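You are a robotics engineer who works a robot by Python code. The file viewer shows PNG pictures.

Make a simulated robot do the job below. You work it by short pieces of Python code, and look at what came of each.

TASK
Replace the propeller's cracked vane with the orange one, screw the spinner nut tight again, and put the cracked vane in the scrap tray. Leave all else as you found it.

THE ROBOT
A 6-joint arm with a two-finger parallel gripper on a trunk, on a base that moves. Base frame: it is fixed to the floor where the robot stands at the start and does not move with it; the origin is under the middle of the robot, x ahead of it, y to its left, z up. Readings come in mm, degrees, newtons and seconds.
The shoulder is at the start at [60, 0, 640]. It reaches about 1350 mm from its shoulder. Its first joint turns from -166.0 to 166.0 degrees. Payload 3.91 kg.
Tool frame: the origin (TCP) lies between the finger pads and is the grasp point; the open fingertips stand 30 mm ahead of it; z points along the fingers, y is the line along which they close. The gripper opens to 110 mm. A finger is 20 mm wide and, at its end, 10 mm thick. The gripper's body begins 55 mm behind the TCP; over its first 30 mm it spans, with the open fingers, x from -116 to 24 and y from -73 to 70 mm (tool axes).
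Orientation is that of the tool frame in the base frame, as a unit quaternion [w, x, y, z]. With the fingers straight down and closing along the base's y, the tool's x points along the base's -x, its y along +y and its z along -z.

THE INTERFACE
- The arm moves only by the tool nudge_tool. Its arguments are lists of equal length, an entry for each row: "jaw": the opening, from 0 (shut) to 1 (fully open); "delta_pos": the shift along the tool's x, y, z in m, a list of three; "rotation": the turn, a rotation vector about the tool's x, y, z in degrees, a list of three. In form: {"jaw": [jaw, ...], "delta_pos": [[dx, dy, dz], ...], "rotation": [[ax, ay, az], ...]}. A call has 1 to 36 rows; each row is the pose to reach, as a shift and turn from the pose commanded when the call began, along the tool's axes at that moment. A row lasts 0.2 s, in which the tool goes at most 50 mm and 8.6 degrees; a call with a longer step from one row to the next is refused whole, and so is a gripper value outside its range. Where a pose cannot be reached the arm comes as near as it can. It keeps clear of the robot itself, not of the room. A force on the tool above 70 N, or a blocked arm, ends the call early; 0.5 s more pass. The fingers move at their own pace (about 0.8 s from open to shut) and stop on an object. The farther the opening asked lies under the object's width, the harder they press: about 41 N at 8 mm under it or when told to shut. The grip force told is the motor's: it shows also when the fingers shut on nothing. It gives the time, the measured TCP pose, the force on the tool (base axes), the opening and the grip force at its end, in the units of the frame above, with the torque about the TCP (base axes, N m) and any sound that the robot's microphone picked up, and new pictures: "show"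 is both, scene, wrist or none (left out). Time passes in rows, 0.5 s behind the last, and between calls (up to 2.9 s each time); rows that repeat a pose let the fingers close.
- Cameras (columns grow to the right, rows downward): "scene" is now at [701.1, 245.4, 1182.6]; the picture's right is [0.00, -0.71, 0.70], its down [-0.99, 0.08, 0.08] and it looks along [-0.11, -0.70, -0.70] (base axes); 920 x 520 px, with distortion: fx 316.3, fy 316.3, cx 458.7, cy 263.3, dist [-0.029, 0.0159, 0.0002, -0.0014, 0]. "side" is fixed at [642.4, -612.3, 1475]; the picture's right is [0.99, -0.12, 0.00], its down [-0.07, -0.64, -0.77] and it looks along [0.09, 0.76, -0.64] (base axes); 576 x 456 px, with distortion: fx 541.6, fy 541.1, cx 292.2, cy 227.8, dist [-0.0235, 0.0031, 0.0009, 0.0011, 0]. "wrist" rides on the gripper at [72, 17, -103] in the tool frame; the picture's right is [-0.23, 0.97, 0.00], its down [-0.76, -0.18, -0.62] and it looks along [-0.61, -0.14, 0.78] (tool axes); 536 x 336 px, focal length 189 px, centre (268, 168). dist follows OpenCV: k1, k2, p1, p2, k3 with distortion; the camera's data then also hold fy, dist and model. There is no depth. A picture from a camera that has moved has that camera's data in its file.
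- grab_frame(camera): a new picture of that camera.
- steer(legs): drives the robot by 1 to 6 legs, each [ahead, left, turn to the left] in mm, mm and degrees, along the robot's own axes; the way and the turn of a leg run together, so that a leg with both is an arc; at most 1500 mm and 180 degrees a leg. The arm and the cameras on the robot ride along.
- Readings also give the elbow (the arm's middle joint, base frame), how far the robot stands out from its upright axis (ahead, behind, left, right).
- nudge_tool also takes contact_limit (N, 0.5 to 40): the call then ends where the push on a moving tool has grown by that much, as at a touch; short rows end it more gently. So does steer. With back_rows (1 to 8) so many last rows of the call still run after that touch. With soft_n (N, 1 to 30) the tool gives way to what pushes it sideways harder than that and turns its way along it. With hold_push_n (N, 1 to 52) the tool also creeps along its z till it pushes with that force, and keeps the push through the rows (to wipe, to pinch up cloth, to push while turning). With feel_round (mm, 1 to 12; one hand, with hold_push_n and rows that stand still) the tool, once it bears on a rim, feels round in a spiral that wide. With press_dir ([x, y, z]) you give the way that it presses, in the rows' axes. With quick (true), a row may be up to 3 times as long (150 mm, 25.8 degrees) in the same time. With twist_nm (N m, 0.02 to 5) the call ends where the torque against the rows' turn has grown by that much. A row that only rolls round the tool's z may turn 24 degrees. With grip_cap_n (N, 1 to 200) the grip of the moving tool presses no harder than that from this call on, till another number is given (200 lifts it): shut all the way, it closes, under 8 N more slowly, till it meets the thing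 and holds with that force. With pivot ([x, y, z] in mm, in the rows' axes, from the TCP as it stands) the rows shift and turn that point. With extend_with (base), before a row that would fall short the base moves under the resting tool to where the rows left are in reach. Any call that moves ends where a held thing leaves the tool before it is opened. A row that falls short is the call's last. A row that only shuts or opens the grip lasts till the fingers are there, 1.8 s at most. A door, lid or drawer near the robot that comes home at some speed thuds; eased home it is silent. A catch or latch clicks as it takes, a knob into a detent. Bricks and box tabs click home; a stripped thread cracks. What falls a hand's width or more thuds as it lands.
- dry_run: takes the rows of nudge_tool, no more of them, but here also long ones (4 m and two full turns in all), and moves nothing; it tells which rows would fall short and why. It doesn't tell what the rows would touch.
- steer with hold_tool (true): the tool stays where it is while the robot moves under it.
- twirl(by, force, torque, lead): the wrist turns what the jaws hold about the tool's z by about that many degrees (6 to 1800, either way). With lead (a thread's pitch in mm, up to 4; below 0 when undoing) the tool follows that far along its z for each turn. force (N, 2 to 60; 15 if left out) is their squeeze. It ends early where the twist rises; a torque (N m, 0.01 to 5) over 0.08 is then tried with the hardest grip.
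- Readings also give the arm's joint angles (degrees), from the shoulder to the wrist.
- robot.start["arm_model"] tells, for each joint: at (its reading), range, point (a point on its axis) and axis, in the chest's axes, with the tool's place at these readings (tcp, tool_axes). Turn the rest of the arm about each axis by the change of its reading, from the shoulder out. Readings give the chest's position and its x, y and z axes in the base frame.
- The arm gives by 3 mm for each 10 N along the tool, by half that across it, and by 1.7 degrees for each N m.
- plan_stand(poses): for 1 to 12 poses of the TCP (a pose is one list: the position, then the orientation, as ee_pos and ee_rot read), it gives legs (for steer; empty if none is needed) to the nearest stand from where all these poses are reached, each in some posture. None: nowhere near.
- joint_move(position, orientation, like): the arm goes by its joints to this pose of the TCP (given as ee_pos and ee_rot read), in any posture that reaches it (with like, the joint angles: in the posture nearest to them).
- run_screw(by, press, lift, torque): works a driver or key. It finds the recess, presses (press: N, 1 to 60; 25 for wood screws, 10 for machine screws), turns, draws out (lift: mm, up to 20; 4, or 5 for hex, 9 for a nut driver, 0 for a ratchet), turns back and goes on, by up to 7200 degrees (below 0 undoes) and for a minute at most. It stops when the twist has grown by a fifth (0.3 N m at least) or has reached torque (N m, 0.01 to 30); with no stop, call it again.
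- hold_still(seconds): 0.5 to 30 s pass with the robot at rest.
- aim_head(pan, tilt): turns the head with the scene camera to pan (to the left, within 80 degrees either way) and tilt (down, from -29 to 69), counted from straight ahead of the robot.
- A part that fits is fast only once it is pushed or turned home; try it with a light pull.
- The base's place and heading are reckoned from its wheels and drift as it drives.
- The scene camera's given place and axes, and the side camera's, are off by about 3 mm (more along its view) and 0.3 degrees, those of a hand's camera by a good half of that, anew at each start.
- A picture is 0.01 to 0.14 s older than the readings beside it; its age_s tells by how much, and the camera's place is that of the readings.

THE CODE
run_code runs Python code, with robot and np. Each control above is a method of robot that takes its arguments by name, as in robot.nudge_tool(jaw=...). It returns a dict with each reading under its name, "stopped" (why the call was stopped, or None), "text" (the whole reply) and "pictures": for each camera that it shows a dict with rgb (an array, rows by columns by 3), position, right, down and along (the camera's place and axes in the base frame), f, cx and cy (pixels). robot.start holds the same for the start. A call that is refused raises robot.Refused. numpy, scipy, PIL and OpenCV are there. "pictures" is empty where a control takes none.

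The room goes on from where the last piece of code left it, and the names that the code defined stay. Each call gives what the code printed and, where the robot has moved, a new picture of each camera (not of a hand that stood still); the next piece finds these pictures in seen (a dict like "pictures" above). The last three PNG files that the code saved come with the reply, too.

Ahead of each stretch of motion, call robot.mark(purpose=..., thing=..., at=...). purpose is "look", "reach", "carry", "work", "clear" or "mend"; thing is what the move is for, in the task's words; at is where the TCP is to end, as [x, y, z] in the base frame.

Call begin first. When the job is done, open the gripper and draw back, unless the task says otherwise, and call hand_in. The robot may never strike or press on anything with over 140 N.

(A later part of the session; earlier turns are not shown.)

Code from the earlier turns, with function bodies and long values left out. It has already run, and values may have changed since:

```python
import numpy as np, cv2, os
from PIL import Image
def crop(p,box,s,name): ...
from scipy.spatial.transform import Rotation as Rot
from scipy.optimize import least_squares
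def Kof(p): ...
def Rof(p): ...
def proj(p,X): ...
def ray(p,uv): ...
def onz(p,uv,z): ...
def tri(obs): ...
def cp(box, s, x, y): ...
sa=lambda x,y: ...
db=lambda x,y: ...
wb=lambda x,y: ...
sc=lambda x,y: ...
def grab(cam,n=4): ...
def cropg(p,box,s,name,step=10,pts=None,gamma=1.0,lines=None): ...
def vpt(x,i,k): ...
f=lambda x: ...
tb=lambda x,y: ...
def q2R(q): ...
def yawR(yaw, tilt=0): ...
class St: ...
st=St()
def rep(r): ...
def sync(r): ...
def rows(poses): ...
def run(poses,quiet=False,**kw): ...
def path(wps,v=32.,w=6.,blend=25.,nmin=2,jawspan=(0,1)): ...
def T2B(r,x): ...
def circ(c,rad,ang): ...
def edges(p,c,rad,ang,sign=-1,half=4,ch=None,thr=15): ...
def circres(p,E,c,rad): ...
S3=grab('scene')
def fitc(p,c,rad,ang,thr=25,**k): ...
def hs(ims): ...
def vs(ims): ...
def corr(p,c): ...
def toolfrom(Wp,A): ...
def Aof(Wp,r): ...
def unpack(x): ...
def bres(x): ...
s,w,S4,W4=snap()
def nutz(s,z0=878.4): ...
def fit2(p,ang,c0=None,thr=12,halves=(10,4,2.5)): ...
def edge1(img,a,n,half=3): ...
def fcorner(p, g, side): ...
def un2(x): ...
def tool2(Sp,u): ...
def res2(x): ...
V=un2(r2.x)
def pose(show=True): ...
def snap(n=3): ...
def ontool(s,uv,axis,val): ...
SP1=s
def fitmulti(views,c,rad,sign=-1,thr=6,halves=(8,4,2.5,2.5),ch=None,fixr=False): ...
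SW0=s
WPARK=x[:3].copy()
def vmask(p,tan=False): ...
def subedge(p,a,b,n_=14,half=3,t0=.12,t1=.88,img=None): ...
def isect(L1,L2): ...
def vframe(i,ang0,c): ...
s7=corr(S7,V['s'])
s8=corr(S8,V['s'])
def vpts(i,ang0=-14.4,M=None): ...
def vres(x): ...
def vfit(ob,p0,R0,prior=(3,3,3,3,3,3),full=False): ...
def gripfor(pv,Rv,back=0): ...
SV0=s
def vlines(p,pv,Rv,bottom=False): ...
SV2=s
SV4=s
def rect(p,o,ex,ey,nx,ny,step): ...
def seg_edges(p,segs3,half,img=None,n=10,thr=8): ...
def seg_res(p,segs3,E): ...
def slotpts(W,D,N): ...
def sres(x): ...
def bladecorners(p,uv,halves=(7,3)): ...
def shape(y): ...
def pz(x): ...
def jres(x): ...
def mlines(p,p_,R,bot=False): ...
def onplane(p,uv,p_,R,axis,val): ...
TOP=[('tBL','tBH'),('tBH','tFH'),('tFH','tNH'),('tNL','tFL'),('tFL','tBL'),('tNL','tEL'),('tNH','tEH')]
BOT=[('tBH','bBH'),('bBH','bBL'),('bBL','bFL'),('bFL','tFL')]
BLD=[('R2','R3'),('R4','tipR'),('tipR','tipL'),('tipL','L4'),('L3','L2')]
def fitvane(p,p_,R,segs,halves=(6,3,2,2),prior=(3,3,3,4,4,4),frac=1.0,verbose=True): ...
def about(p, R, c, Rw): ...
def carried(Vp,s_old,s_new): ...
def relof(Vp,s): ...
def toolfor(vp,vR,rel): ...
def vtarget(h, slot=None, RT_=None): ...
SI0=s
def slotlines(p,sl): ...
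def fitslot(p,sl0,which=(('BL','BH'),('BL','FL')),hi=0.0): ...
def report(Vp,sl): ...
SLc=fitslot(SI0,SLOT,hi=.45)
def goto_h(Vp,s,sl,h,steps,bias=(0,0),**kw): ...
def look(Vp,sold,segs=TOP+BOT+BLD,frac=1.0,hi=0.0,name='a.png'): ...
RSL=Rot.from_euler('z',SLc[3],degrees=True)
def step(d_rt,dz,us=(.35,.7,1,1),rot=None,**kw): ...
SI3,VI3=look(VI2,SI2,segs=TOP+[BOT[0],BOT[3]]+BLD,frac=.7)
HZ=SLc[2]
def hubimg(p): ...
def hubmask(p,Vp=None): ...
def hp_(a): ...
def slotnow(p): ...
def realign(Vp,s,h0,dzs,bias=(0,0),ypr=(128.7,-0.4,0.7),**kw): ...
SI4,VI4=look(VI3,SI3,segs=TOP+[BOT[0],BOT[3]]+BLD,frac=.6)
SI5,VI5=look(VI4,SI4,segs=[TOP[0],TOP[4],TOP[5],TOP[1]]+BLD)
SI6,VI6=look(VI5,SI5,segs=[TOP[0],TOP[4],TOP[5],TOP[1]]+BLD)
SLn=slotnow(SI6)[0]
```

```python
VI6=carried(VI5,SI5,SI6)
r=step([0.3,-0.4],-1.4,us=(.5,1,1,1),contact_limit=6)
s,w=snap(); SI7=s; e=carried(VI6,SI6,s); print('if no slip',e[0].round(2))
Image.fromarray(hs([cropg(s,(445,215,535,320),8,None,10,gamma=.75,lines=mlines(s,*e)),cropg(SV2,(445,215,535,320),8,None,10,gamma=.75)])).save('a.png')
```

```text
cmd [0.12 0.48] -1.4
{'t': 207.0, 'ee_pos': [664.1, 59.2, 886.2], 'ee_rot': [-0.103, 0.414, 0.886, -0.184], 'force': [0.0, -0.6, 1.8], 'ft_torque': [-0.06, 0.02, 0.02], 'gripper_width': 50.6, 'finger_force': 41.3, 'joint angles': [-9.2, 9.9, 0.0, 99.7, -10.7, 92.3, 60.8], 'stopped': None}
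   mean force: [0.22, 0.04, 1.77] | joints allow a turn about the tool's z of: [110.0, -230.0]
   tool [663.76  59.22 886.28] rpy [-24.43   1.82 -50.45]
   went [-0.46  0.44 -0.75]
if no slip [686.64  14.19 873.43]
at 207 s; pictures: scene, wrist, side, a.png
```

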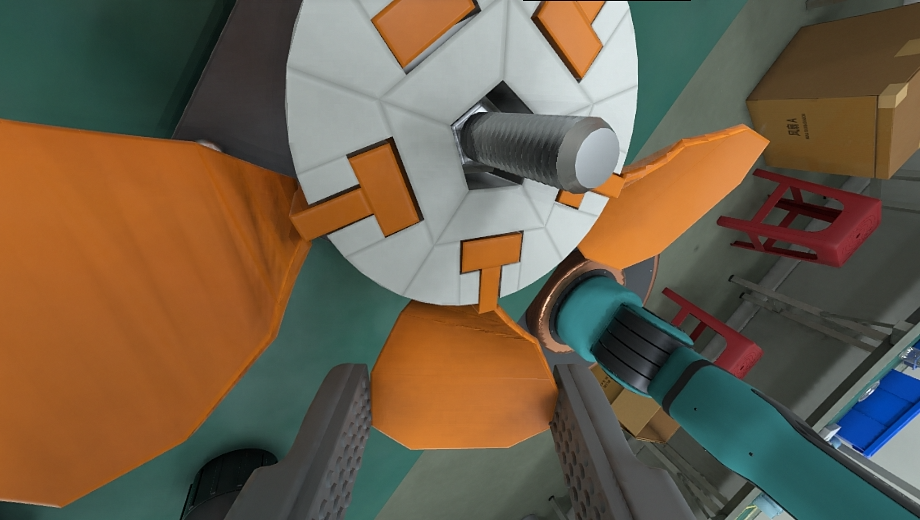

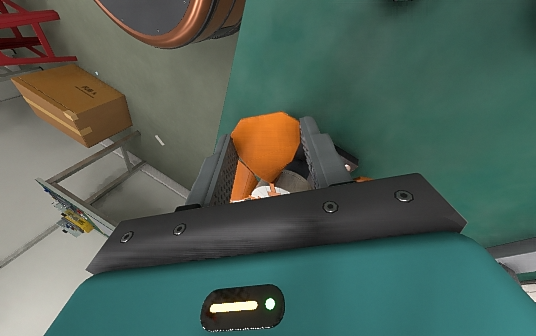

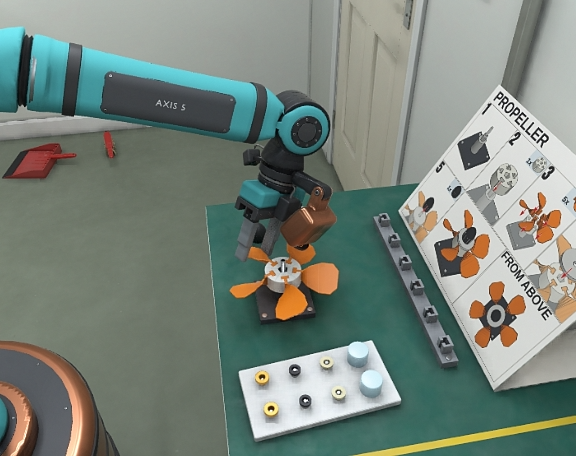

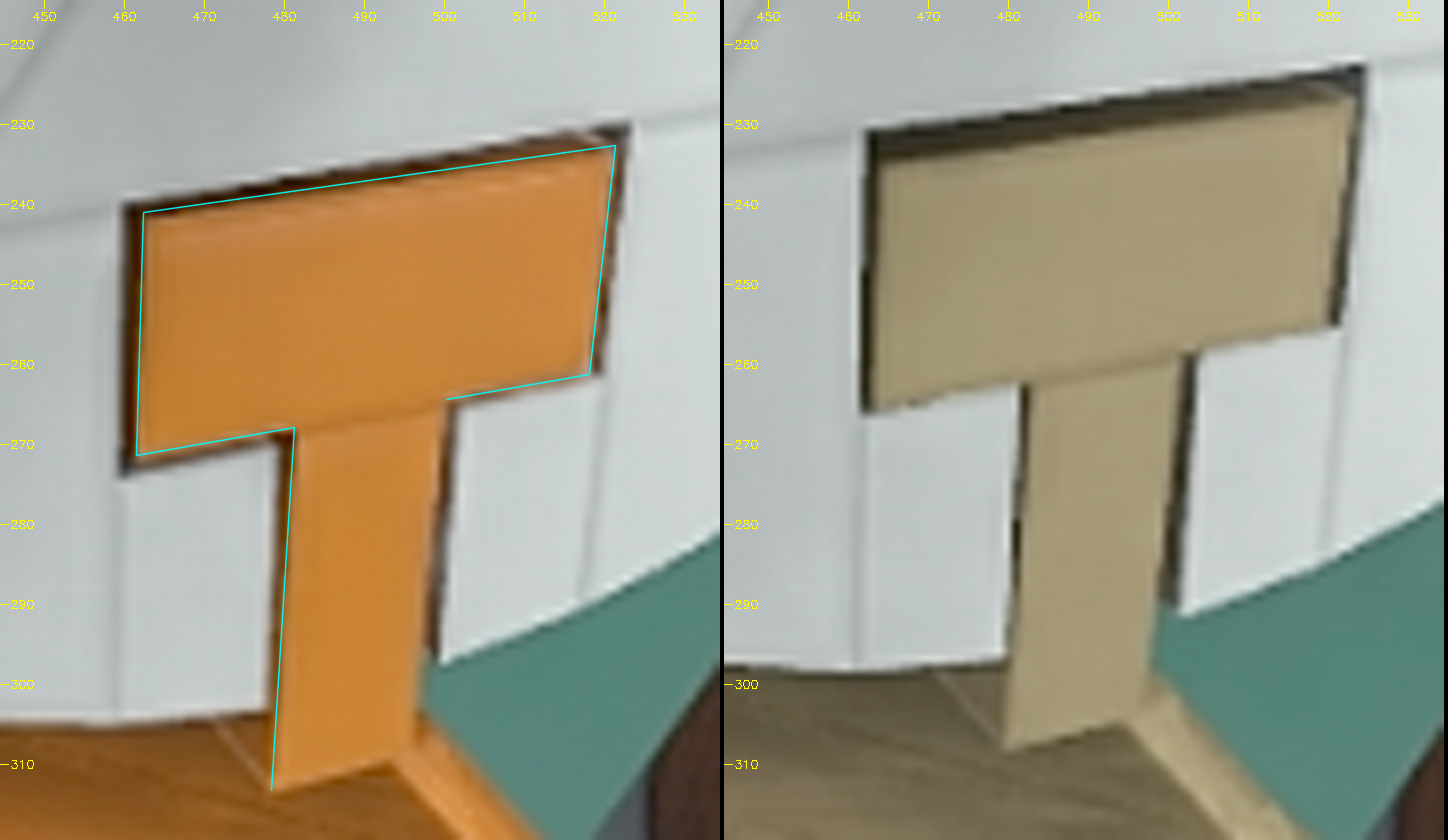

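```python
robot.mark(purpose='clear',thing='orange vane',at=(st.p+st.R.apply([0,0,-22])).round().tolist())
p0=st.p.copy();R0=st.R
r=run([(p0,R0,64),(p0,R0,64)]+[(p0+R0.apply([0,0,-d]),R0,64) for d in (4,12,20)]); pose()
s,w=snap(); SI8=s
Image.fromarray(hs([cropg(s,(365,180,555,410),4,None,10),cropg(SV0,(365,180,555,410),4,None,10)])).save('a.png')
SLn=slotnow(s)[0]; print(SLn[:4])
Vf=fitvane(s,SLn[:3]+RSL.apply([.3,0,0]),Rot.from_euler('ZYX',[SLn[3],1.8,.8],degrees=True),BLD+[('R3','R4'),('L4','L3')],prior=(.3,.3,1,3,3,3))
Vo=fitvane(SV0,np.array([687.21,14.57,873.66])+RSL.apply([.3,0,0]),Rot.from_euler('ZYX',[129.4,1.8,.8],degrees=True),BLD+[('R3','R4'),('L4','L3')],prior=(.3,.3,1,3,3,3))
```

```text
{'t': 208.8, 'ee_pos': [671.8, 64.6, 903.5], 'ee_rot': [-0.103, 0.413, 0.886, -0.186], 'force': [-0.2, 0.7, 0.1], 'ft_torque': [0.02, -0.01, -0.01], 'gripper_width': 63.6, 'finger_force': 0.0, 'joint angles': [-9.6, 10.3, 0.0, 97.4, -10.6, 94.4, 60.8], 'stopped': None}
   joints allow a turn about the tool's z of: [110.0, -230.0]
   tool [671.03  65.1  903.42] rpy [-24.49   1.84 -50.45]
[686.852  14.119 873.663 130.18 ]
vane [686.48  14.35 874.79] yaw,pitch,roll [129.87   2.62   0.49] med res 0.1 70
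vane [686.76  15.1  874.18] yaw,pitch,roll [129.16   2.38   0.48] med res 0.12 70
at 209 s; pictures: scene, wrist, side, a.png
```

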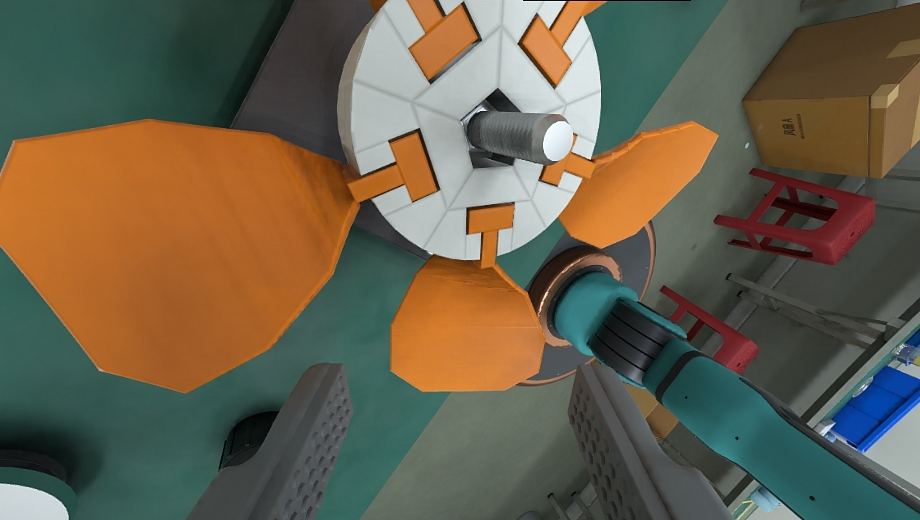

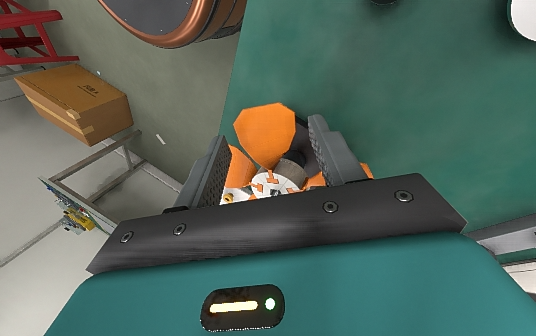

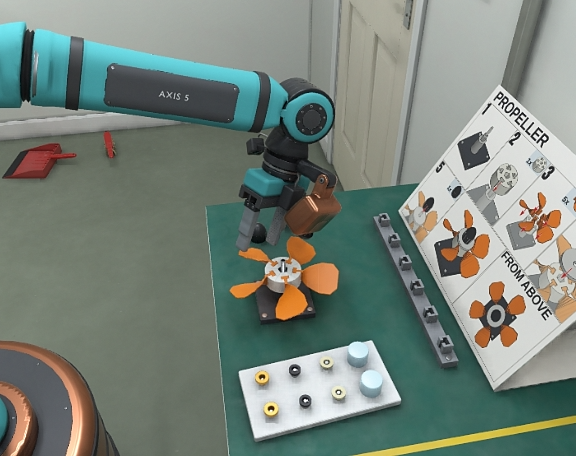

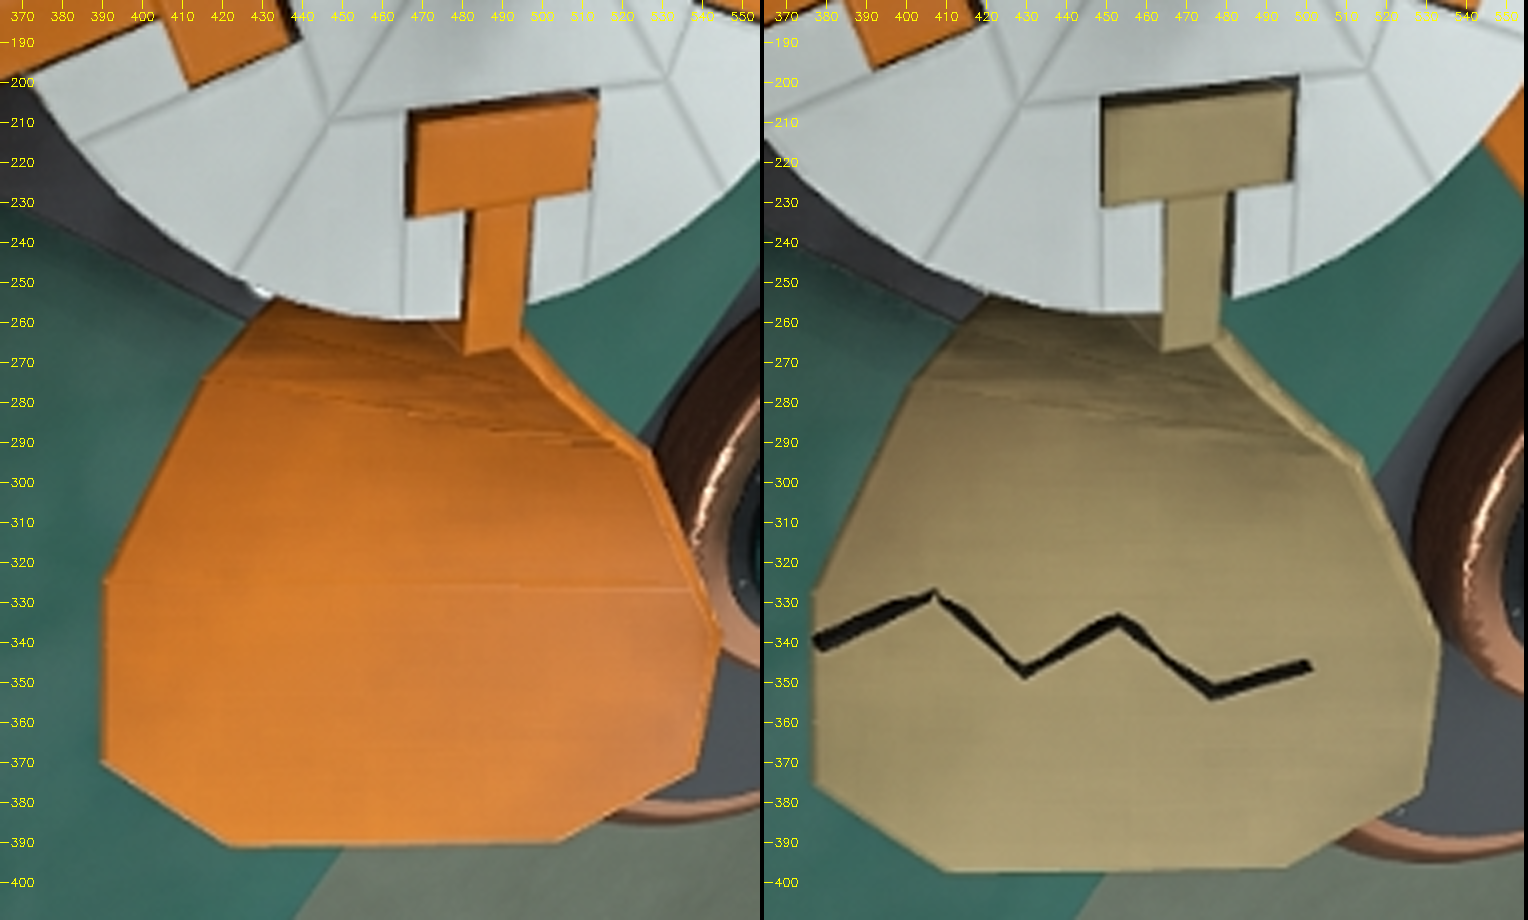

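```python
tw=np.array([747.2,202.7,845.3]); Rw=yawR(-20)
robot.mark(purpose='reach',thing='washer on the stand',at=tw.tolist())
pp=path([(st.p+st.R.apply([0,0,-32]),st.R,68),([735,180,915],yawR(-24,4),70),([tw[0],tw[1],880],Rw,70),(tw,Rw,68)],v=28,w=7,blend=18)
print(len(pp)); r=run(pp); pose()
s,w=snap()
x,Es,e=fitmulti([(s,-20+np.r_[np.arange(-70,70,4.),np.arange(110,250,4.)])],WPARK,29,fixr=True,halves=(6,3,2.5)); print(x,e,st.R.inv().apply(x[:3]-st.p))
```

```text
12
{'t': 212.0, 'ee_pos': [748.2, 201.8, 843.9], 'ee_rot': [0.0, 0.173, 0.985, 0.001], 'force': [0.7, -0.1, 0.2], 'ft_torque': [0.01, 0.01, 0.03], 'gripper_width': 68.7, 'finger_force': 0.0, 'joint angles': [-16.4, 13.7, 0.0, 97.2, -0.1, 68.8, 36.3], 'stopped': None}
   joints allow a turn about the tool's z of: [130.0, -200.0]
   tool [747.62 201.62 844.27] rpy [ -0.    -0.04 -20.03]
[747.244 202.61  818.455  29.   ] 0.10836997694476994 [ 0.71   0.806 25.811]
at 212 s; pictures: scene, wrist, side
```

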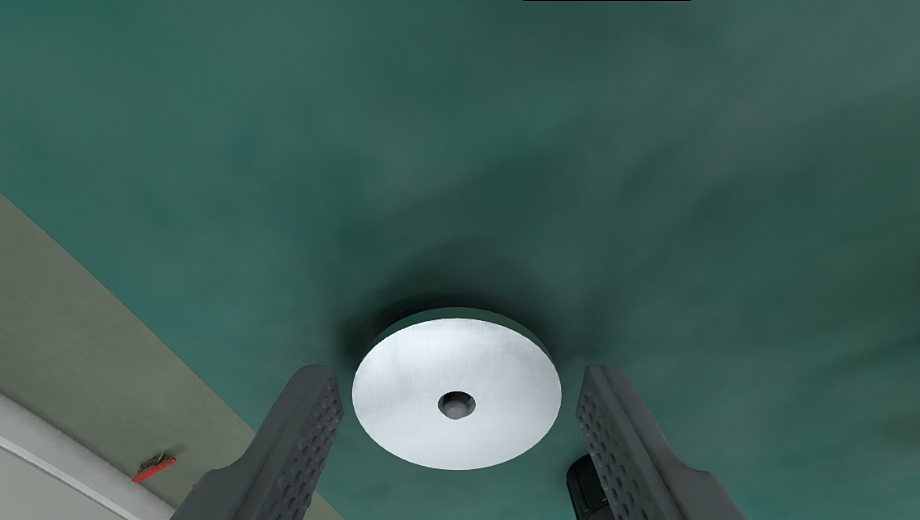

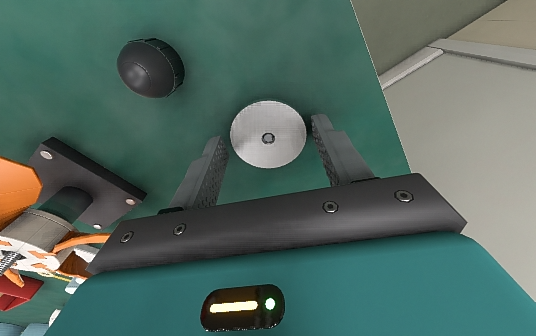

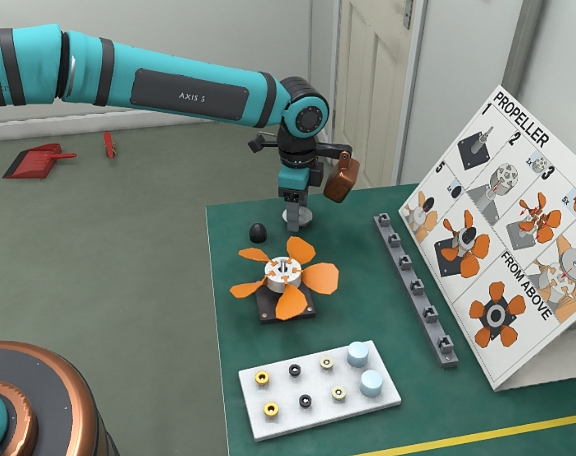

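```python
print('stud top',tri([(SW0,(455.7,407)),(SV0,(535.3,130)),(SV4,(476.3,125)),(SI0,(485,130)),(SI8,(558.7,141))]))
xs,Es,e=fitmulti([(SV0,np.arange(0,360,10.)),(SV4,np.arange(0,360,10.)),(SI0,np.arange(0,360,10.))],[699.1,0,893.3],2.9,halves=(5,3,2)); print('stud',xs,e)
p1=st.p+st.R.apply([0.4,0.6,-0.4]);R0=st.R
r=run([(p1,R0,66),(p1,R0,0),(p1,R0,0),(p1,R0,0)],grip_cap_n=30); pose()
s,w=snap()
x,Es,e=fitmulti([(s,-20+np.r_[np.arange(-60,70,4.),np.arange(150,220,4.)])],x[:3],29,fixr=True,halves=(5,3,2.5)); WT=st.R.inv().apply(x[:3]-st.p); print(x,e,WT)
```

```text
stud top (array([698.9,  -0.2, 893.4]), array([ 0.7,  1. ,  0.2, -0.9,  0.1,  0.9, -0.2,  0.1, -0.8,  0.1]))
stud [698.766  -0.288 893.029   2.999] 0.12814699750398298
{'t': 213.5, 'ee_pos': [748.1, 202.0, 845.4], 'ee_rot': [-0.001, 0.173, 0.985, -0.001], 'force': [-0.2, 0.7, 0.8], 'ft_torque': [0.0, -0.02, -0.02], 'gripper_width': 57.0, 'finger_force': 24.0, 'joint angles': [-16.4, 13.7, 0.0, 97.1, -0.1, 69.1, 36.4], 'stopped': None}
   mean force: [0.41, 0.77, 0.16] | joints allow a turn about the tool's z of: [130.0, -200.0]
   tool [747.43 202.05 845.48] rpy [ -0.17   0.05 -20.04]
[746.418 202.285 819.168  29.   ] 0.11637684089307432 [ 1.004 -0.042 26.315]
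at 214 s; pictures: scene, wrist, side
```

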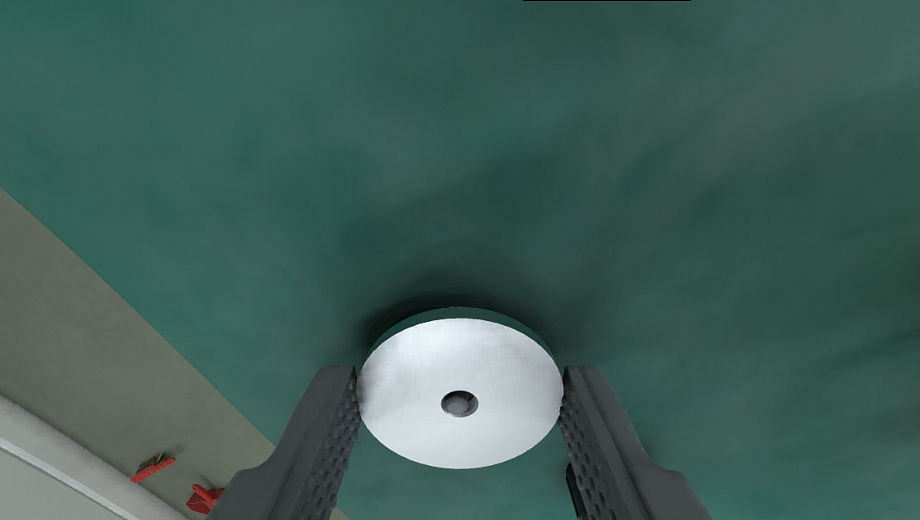

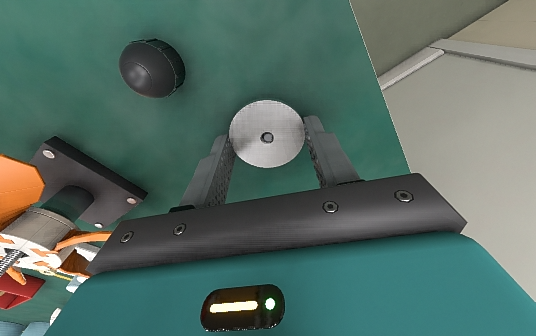

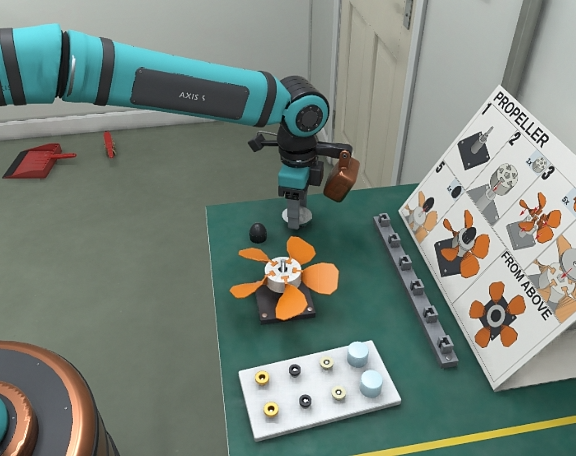

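```python
STUD=np.array([698.9,-0.15]); Rw=yawR(4); t=np.r_[STUD,0]-Rw.apply([WT[0],WT[1],0])
robot.mark(purpose='carry',thing='washer onto the stud',at=[round(t[0],1),round(t[1],1),904.7])
p0=st.p.copy();R0=st.R
pp=[(p0+[0,0,d],R0,0) for d in (3,8)]
sv=(st.p,st.R); st.p=p0+[0,0,8]
pp+=path([(p0+[0,0,50],R0,0),([735,150,948],yawR(-14),0),([t[0],t[1],952],Rw,0),([t[0],t[1],928.3],Rw,0)],v=28,w=7,blend=16)[1:]
st.p,st.R=sv
print(len(pp)); r=run(pp); pose()
s,w=snap()
x,Es,e=fitmulti([(s,4+np.r_[np.arange(-60,70,4.),np.arange(150,220,4.)])],st.p+st.R.apply(WT),29,fixr=True,halves=(4,2.5)); WT=st.R.inv().apply(x[:3]-st.p); print(x,e,WT)
```

```text
16
{'t': 217.2, 'ee_pos': [700.6, -0.3, 930.0], 'ee_rot': [0.002, -0.033, 0.999, -0.001], 'force': [-0.6, -0.5, -1.8], 'ft_torque': [-0.01, 0.02, -0.02], 'gripper_width': 57.0, 'finger_force': 24.1, 'joint angles': [0.0, 4.6, 0.0, 99.7, -0.1, 75.3, -3.9], 'stopped': None}
   joints allow a turn about the tool's z of: [170.0, -160.0]
   tool [699.46  -0.52 928.45] rpy [-0.12 -0.14  3.8 ]
[698.394  -0.662 901.933  29.   ] 0.13893734847103684 [ 1.139 -0.012 26.513]
at 217 s; pictures: scene, wrist, side
```

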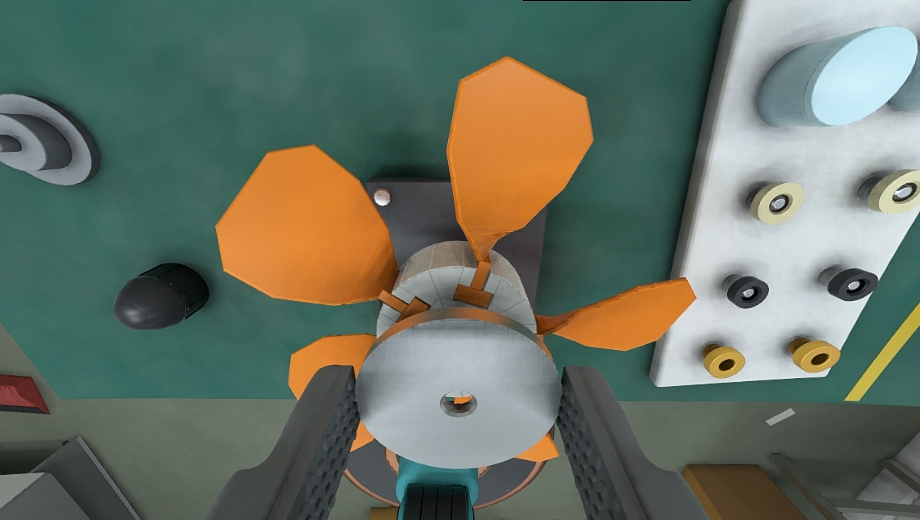

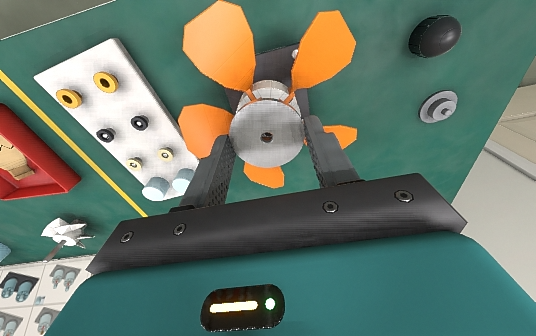

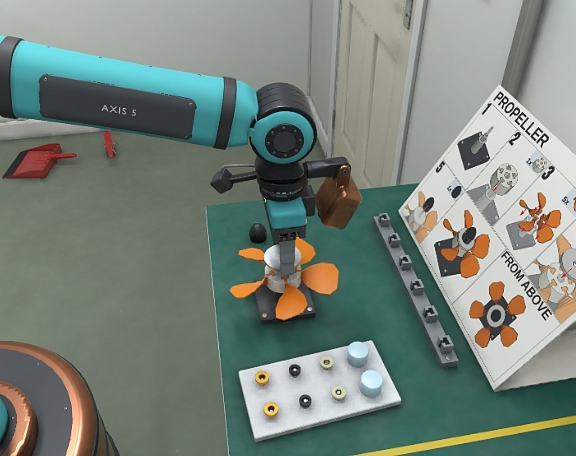

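```python
d=np.r_[(STUD-x[:2])*0.7,0]; p0=st.p.copy(); R0=st.R
r=run([(p0+d+[0,0,-h],R0,0) for h in (1.5,3.5,5.5,8,11,14,17,20,22,23.5,25,26.5,28)],contact_limit=4); pose()
s,w=snap()
x,Es,e=fitmulti([(s,4+np.r_[np.arange(-60,70,4.),np.arange(150,220,4.)])],st.p+st.R.apply(WT),29,fixr=True,halves=(4,2.5)); print(x,e,st.R.inv().apply(x[:3]-st.p))
```

```text
{'t': 220.2, 'ee_pos': [700.8, 0.7, 905.3], 'ee_rot': [0.002, -0.033, 0.999, 0.0], 'force': [0.6, -0.2, 0.3], 'ft_torque': [0.02, 0.0, -0.04], 'gripper_width': 57.0, 'finger_force': 24.3, 'joint angles': [-0.1, 5.1, 0.0, 101.7, 0.0, 72.8, -3.8], 'stopped': "stopped in row 13: the force on the tool changed by as much as was asked; the commanded pose now lies on the row's line, as far along as the tool got"}
   joints allow a turn about the tool's z of: [170.0, -160.0] | stopped in row 13: the force on the tool changed by as much as was asked; the commanded pose now lies on the row's line, as far along as the tool got
   tool [699.57   0.74 904.83] rpy [-0.07 -0.15  3.78]
[698.588   0.621 878.427  29.   ] 0.10346130110142841 [ 1.053 -0.02  26.404]
at 220 s; pictures: scene, wrist, side
```

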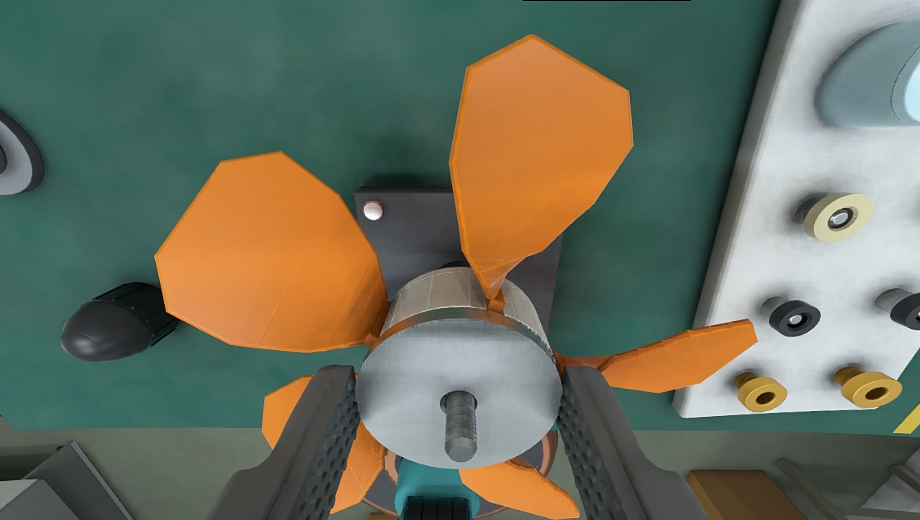

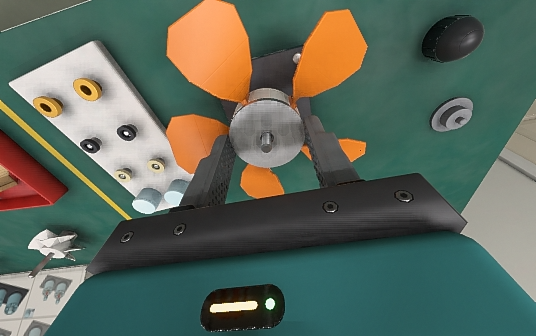

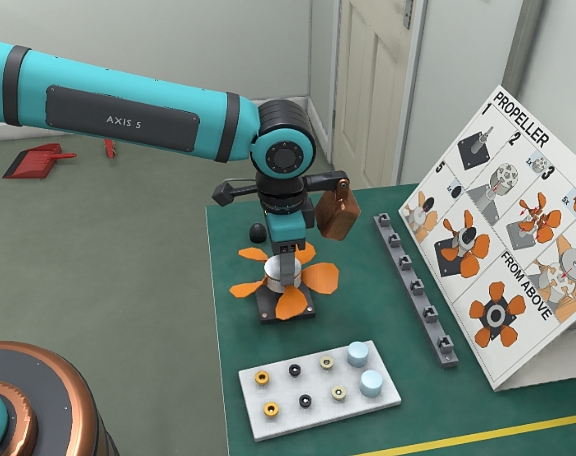

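```python
robot.mark(purpose='clear',thing='washer',at=(st.p+[0,0,35]).round().tolist())
p0=st.p.copy();R0=st.R
r=run([(p0,R0,67),(p0,R0,67)],quiet=True)
tn=np.array([667.9,165.9,833.0]); Rn=yawR(70)
robot.mark(purpose='reach',thing='spinner nut',at=tn.tolist())
pp=path([(p0+[0,0,42],R0,66),([676,130,945],yawR(52),54),([tn[0],tn[1],890],Rn,48),(tn+[0,0,1],Rn,46)],v=28,w=7,blend=18)
print(len(pp)); r=run(pp); pose()
s,w=snap(); SN2=s
Image.fromarray(hs([cropg(s,(360,320,560,520),4,None,20,gamma=.55),cropg(SP1,(360,320,560,520),4,None,20,gamma=.55)])).save('a.png')
def nutpos(s,yaw,z,c0):
    c=np.r_[c0,z]
    for half in (8,3):
        E=edges(s,c,15.8,yaw+np.arange(-60,60,3.),sign=1,half=half,thr=3,ch=lambda g:g[...,1])
        rr=least_squares(lambda x:circres(s,E,np.r_[x,z],15.8),c[:2],loss='cauchy',f_scale=.5); c[:2]=rr.x
    return c,np.median(np.abs(rr.fun)),len(E)
print(nutpos(s,70,800.5,tn[:2]),nutpos(SP1,70,800.5,tn[:2]),SP1['tp'])
```

```text
18
{'t': 224.9, 'ee_pos': [667.8, 165.1, 835.0], 'ee_rot': [0.0, -0.576, 0.817, 0.001], 'force': [0.0, -0.7, 0.2], 'ft_torque': [0.01, 0.01, -0.02], 'gripper_width': 46.4, 'finger_force': 0.1, 'joint angles': [-15.2, 6.1, 0.0, 108.1, 0.0, 65.7, -55.1], 'stopped': None}
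   joints allow a turn about the tool's z of: [220.0, -110.0]
   tool [667.05 165.67 834.52] rpy [ 0.12  0.09 70.21]
(array([668.124, 166.607, 800.5  ]), np.float64(0.1048306773270433), 40) (array([668.188, 166.596, 800.5  ]), np.float64(0.12984547423842496), 40) [667.887 165.914 833.08 ]
at 225 s; pictures: scene, wrist, side, a.png
```

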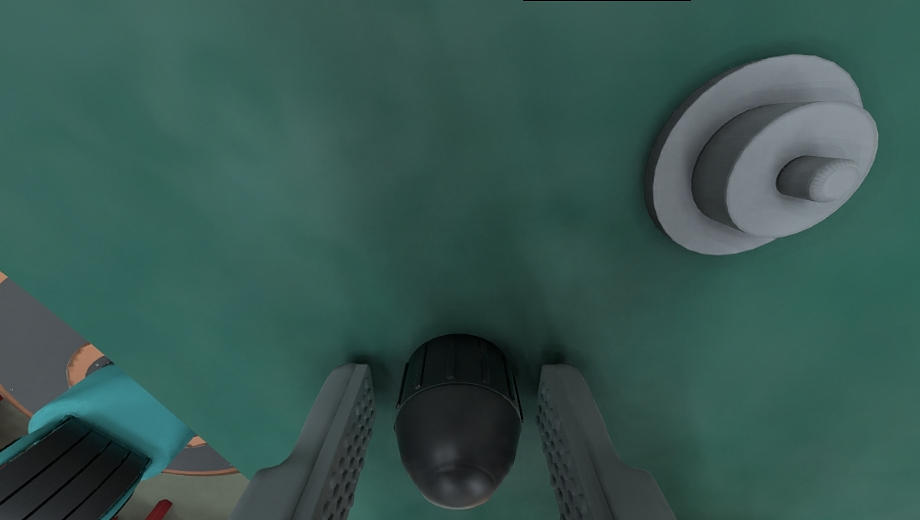

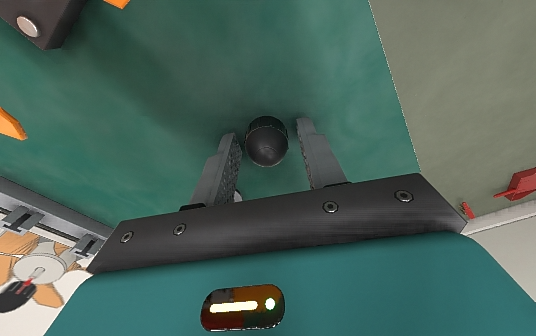

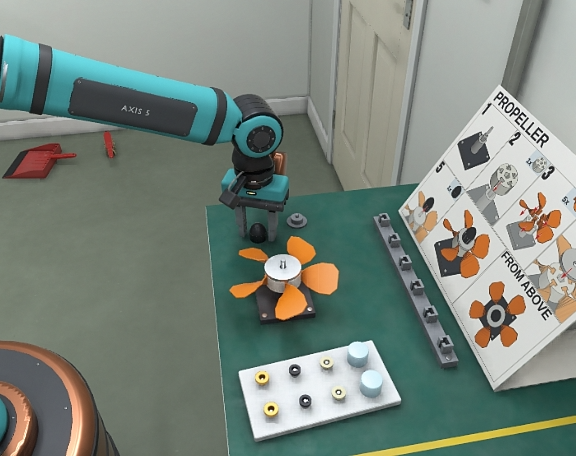

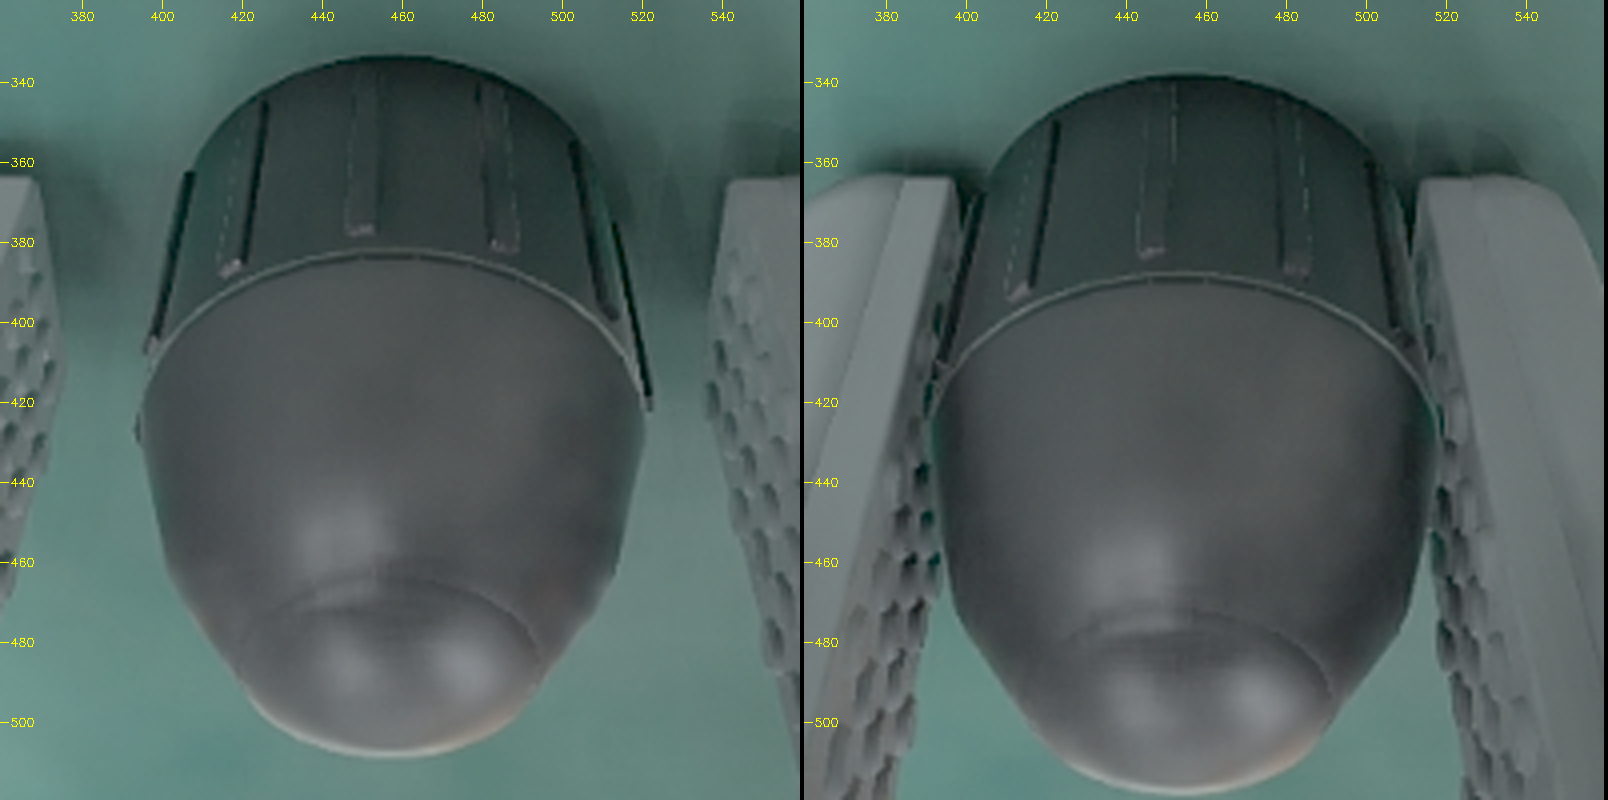

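```python
for Sp,yaw,z in ((S4,0,878.43),(S3,0,878.43)):
    print('on stud',nutpos(corr(Sp,V['s']),yaw,z,STUD))
p1=np.array([668.0,166.4,833.3]);R0=st.R
r=run([(p1,R0,44),(p1,R0,44),(p1,R0,0),(p1,R0,0),(p1,R0,0)],grip_cap_n=200); pose()
s,w=snap(); c,e,n=nutpos(s,70,800.5,p1[:2]); NT=st.R.inv().apply(c-st.p); print(c,e,NT)
Rn=yawR(135); t=np.r_[STUD,0]-Rn.apply([NT[0],NT[1],0]); zt=897.5+NT[2]
robot.mark(purpose='carry',thing='spinner nut onto the stud',at=[round(t[0],1),round(t[1],1),round(884+NT[2],1)])
pp=path([(st.p+[0,0,70],R0,0),([678,115,952],yawR(95),0),([t[0],t[1],955],Rn,0),([t[0],t[1],zt],Rn,0)],v=28,w=7,blend=16)
print(len(pp)); r=run(pp); pose()
s,w=snap(); SN3=s
c,e,n=nutpos(s,135,st.p[2]-NT[2],STUD); print('nut bottom',c,e,st.R.inv().apply(c-st.p))
x,Es,e=fitmulti([(s,135+np.arange(-85,85,4.))],[698.6,0.6,878.43],29,fixr=True,halves=(4,2.5)); print('washer',x,e)
```

```text
on stud (array([699.23 ,  -0.061, 878.43 ]), np.float64(0.07753351247853393), 36)
on stud (array([699.339,   0.014, 878.43 ]), np.float64(0.09867829987015507), 40)
{'t': 226.2, 'ee_pos': [669.3, 167.7, 833.3], 'ee_rot': [0.0, -0.576, 0.817, 0.002], 'force': [0.3, 1.3, -0.2], 'ft_torque': [0.01, 0.01, 0.0], 'gripper_width': 30.5, 'finger_force': 41.3, 'joint angles': [-15.2, 6.2, 0.0, 108.0, 0.2, 65.7, -55.1], 'stopped': None}
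   mean force: [-0.35, 0.05, 0.09] | joints allow a turn about the tool's z of: [220.0, -110.0]
   tool [668.21 166.46 833.58] rpy [ 0.2  -0.03 70.2 ]
[668.125 166.349 800.5  ] 0.09730275734666184 [ 0.152 -0.069 33.082]
17
{'t': 230.1, 'ee_pos': [699.7, -0.6, 932.6], 'ee_rot': [-0.001, 0.924, -0.383, 0.001], 'force': [-0.4, -0.3, -0.4], 'ft_torque': [-0.02, 0.01, 0.01], 'gripper_width': 30.5, 'finger_force': 40.9, 'joint angles': [0.0, 4.5, 0.0, 99.5, 0.1, 75.6, -135.0], 'stopped': None}
   joints allow a turn about the tool's z of: [300.0, -30.0]
   tool [698.7   -0.3  931.67] rpy [ -0.17   0.13 134.91]
nut bottom [698.936  -0.374 898.591] 0.09551941519104518 [ 0.142 -0.015 33.082]
washer [698.74    0.787 878.64   29.   ] 0.08965251801636667
at 230 s; pictures: scene, wrist, side
```

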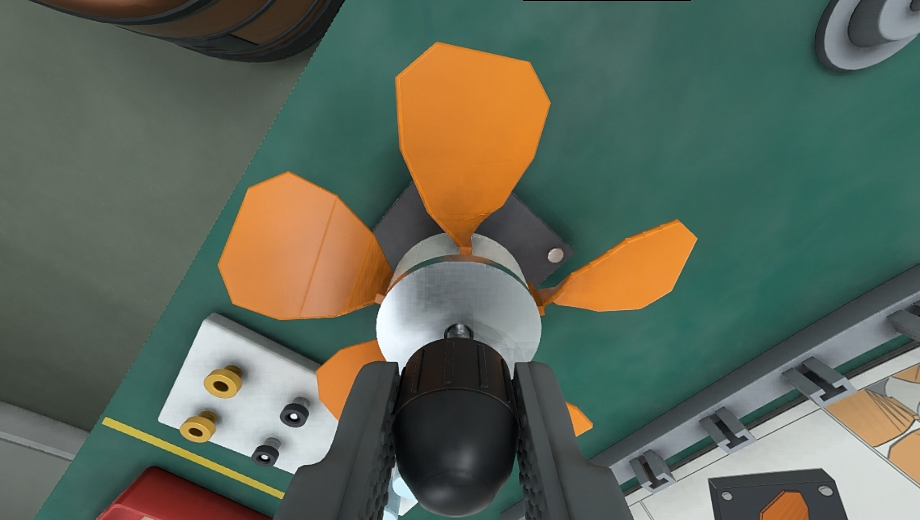

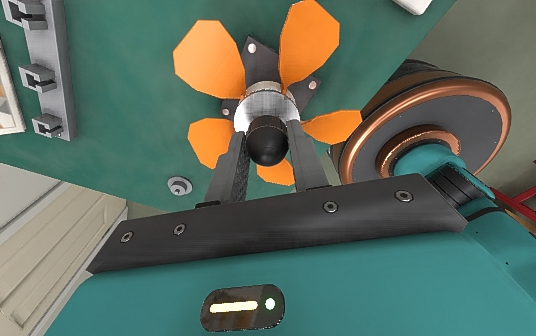

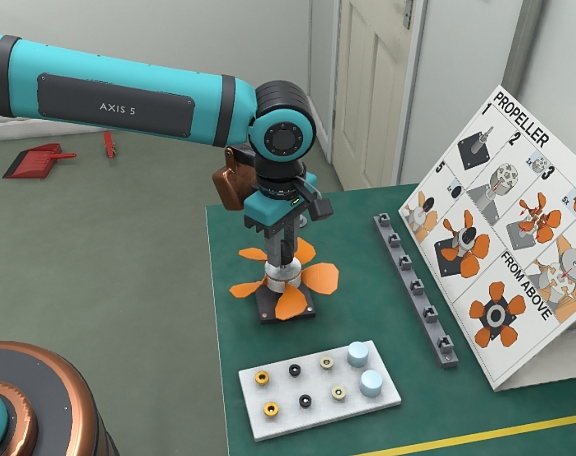

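```python
p0=st.p+[0.05,0.25,0]; R0=st.R
r=run([(p0+[0,0,-h],R0,0) for h in (2,4,6,8,10,12,13.5,15,16.5,18,19)],contact_limit=4); pose()
s,w=snap(); print('nut bottom z',st.p[2]-NT[2],'gap',st.p[2]-NT[2]-878.43); print(nutpos(s,135,st.p[2]-NT[2],STUD))
```

```text
{'t': 232.5, 'ee_pos': [700.9, 0.5, 917.8], 'ee_rot': [-0.002, 0.924, -0.383, 0.0], 'force': [-2.6, 2.7, 0.5], 'ft_torque': [0.06, 0.05, -0.01], 'gripper_width': 30.5, 'finger_force': 41.6, 'joint angles': [0.0, 4.9, 0.0, 100.6, 0.1, 74.3, -135.0], 'stopped': "stopped in row 9: the force on the tool changed by as much as was asked; the commanded pose now lies on the row's line, as far along as the tool got"}
   joints allow a turn about the tool's z of: [300.0, -30.0] | stopped in row 9: the force on the tool changed by as much as was asked; the commanded pose now lies on the row's line, as far along as the tool got
   tool [698.64   0.28 917.09] rpy [ -0.08  -0.02 134.85]
nut bottom z 884.0062965534635 gap 5.576296553463521
(array([698.55 ,   0.46 , 884.006]), np.float64(0.3384498150322234), 36)
at 232 s; pictures: scene, wrist, side
```

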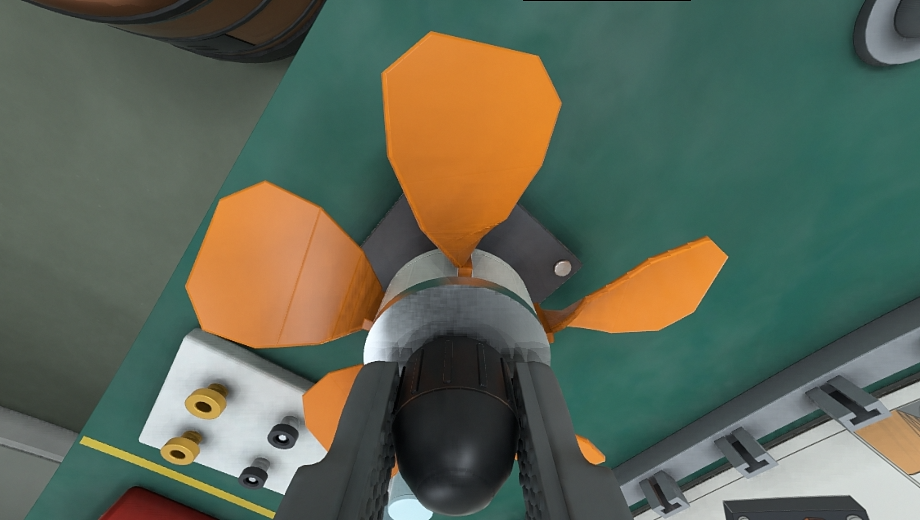

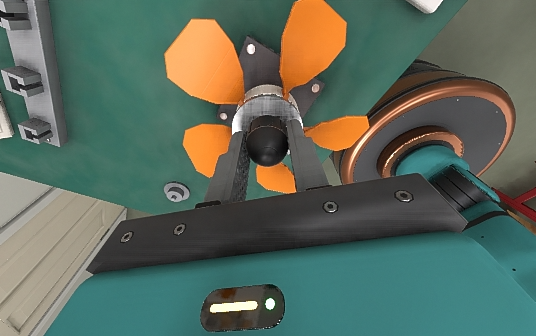

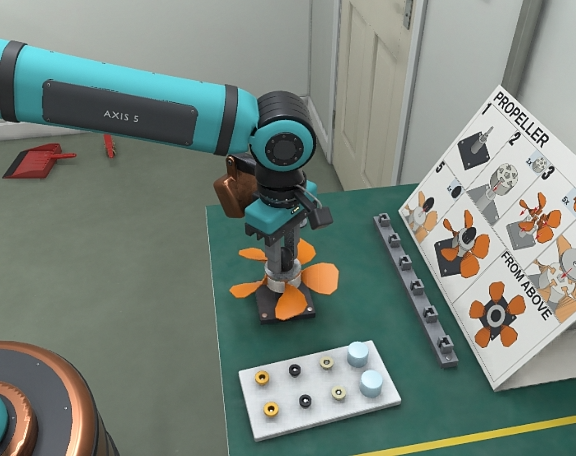

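```python
SN4=s
Image.fromarray(hs([cropg(p,(380,320,535,520),3.6,None,20,gamma=.55) for p in (SN3,SN4,s8)])).save('a.png')
def col(p,v0,half=5): return np.mean([edge1(p['rgb'],(u,v0),(0,1),half)[0][1] for u in (452,454,456,458,460)]).round(2)
def ridge(p,v0):
    a=p['rgb'][v0-6:v0+7,450:462].astype(float).mean((1,2)); i=np.argmax(a[1:-1])+1; return round(v0-6+i+.5*(a[i-1]-a[i+1])/(a[i-1]-2*a[i]+a[i+1]),2)
for p in (SN3,SN4,s8,s7): print(col(p,337),ridge(p,390),col(p,514))
w3=snap()[1]
cropg(w3,(225,85,310,180),10,'b.png',gamma=.6)
```

```text
334.91 386.96 515.7
334.91 393.23 515.04
333.51 388.07 518.37
340.47 388.96 515.06
at 232 s; pictures: a.png, b.png
```

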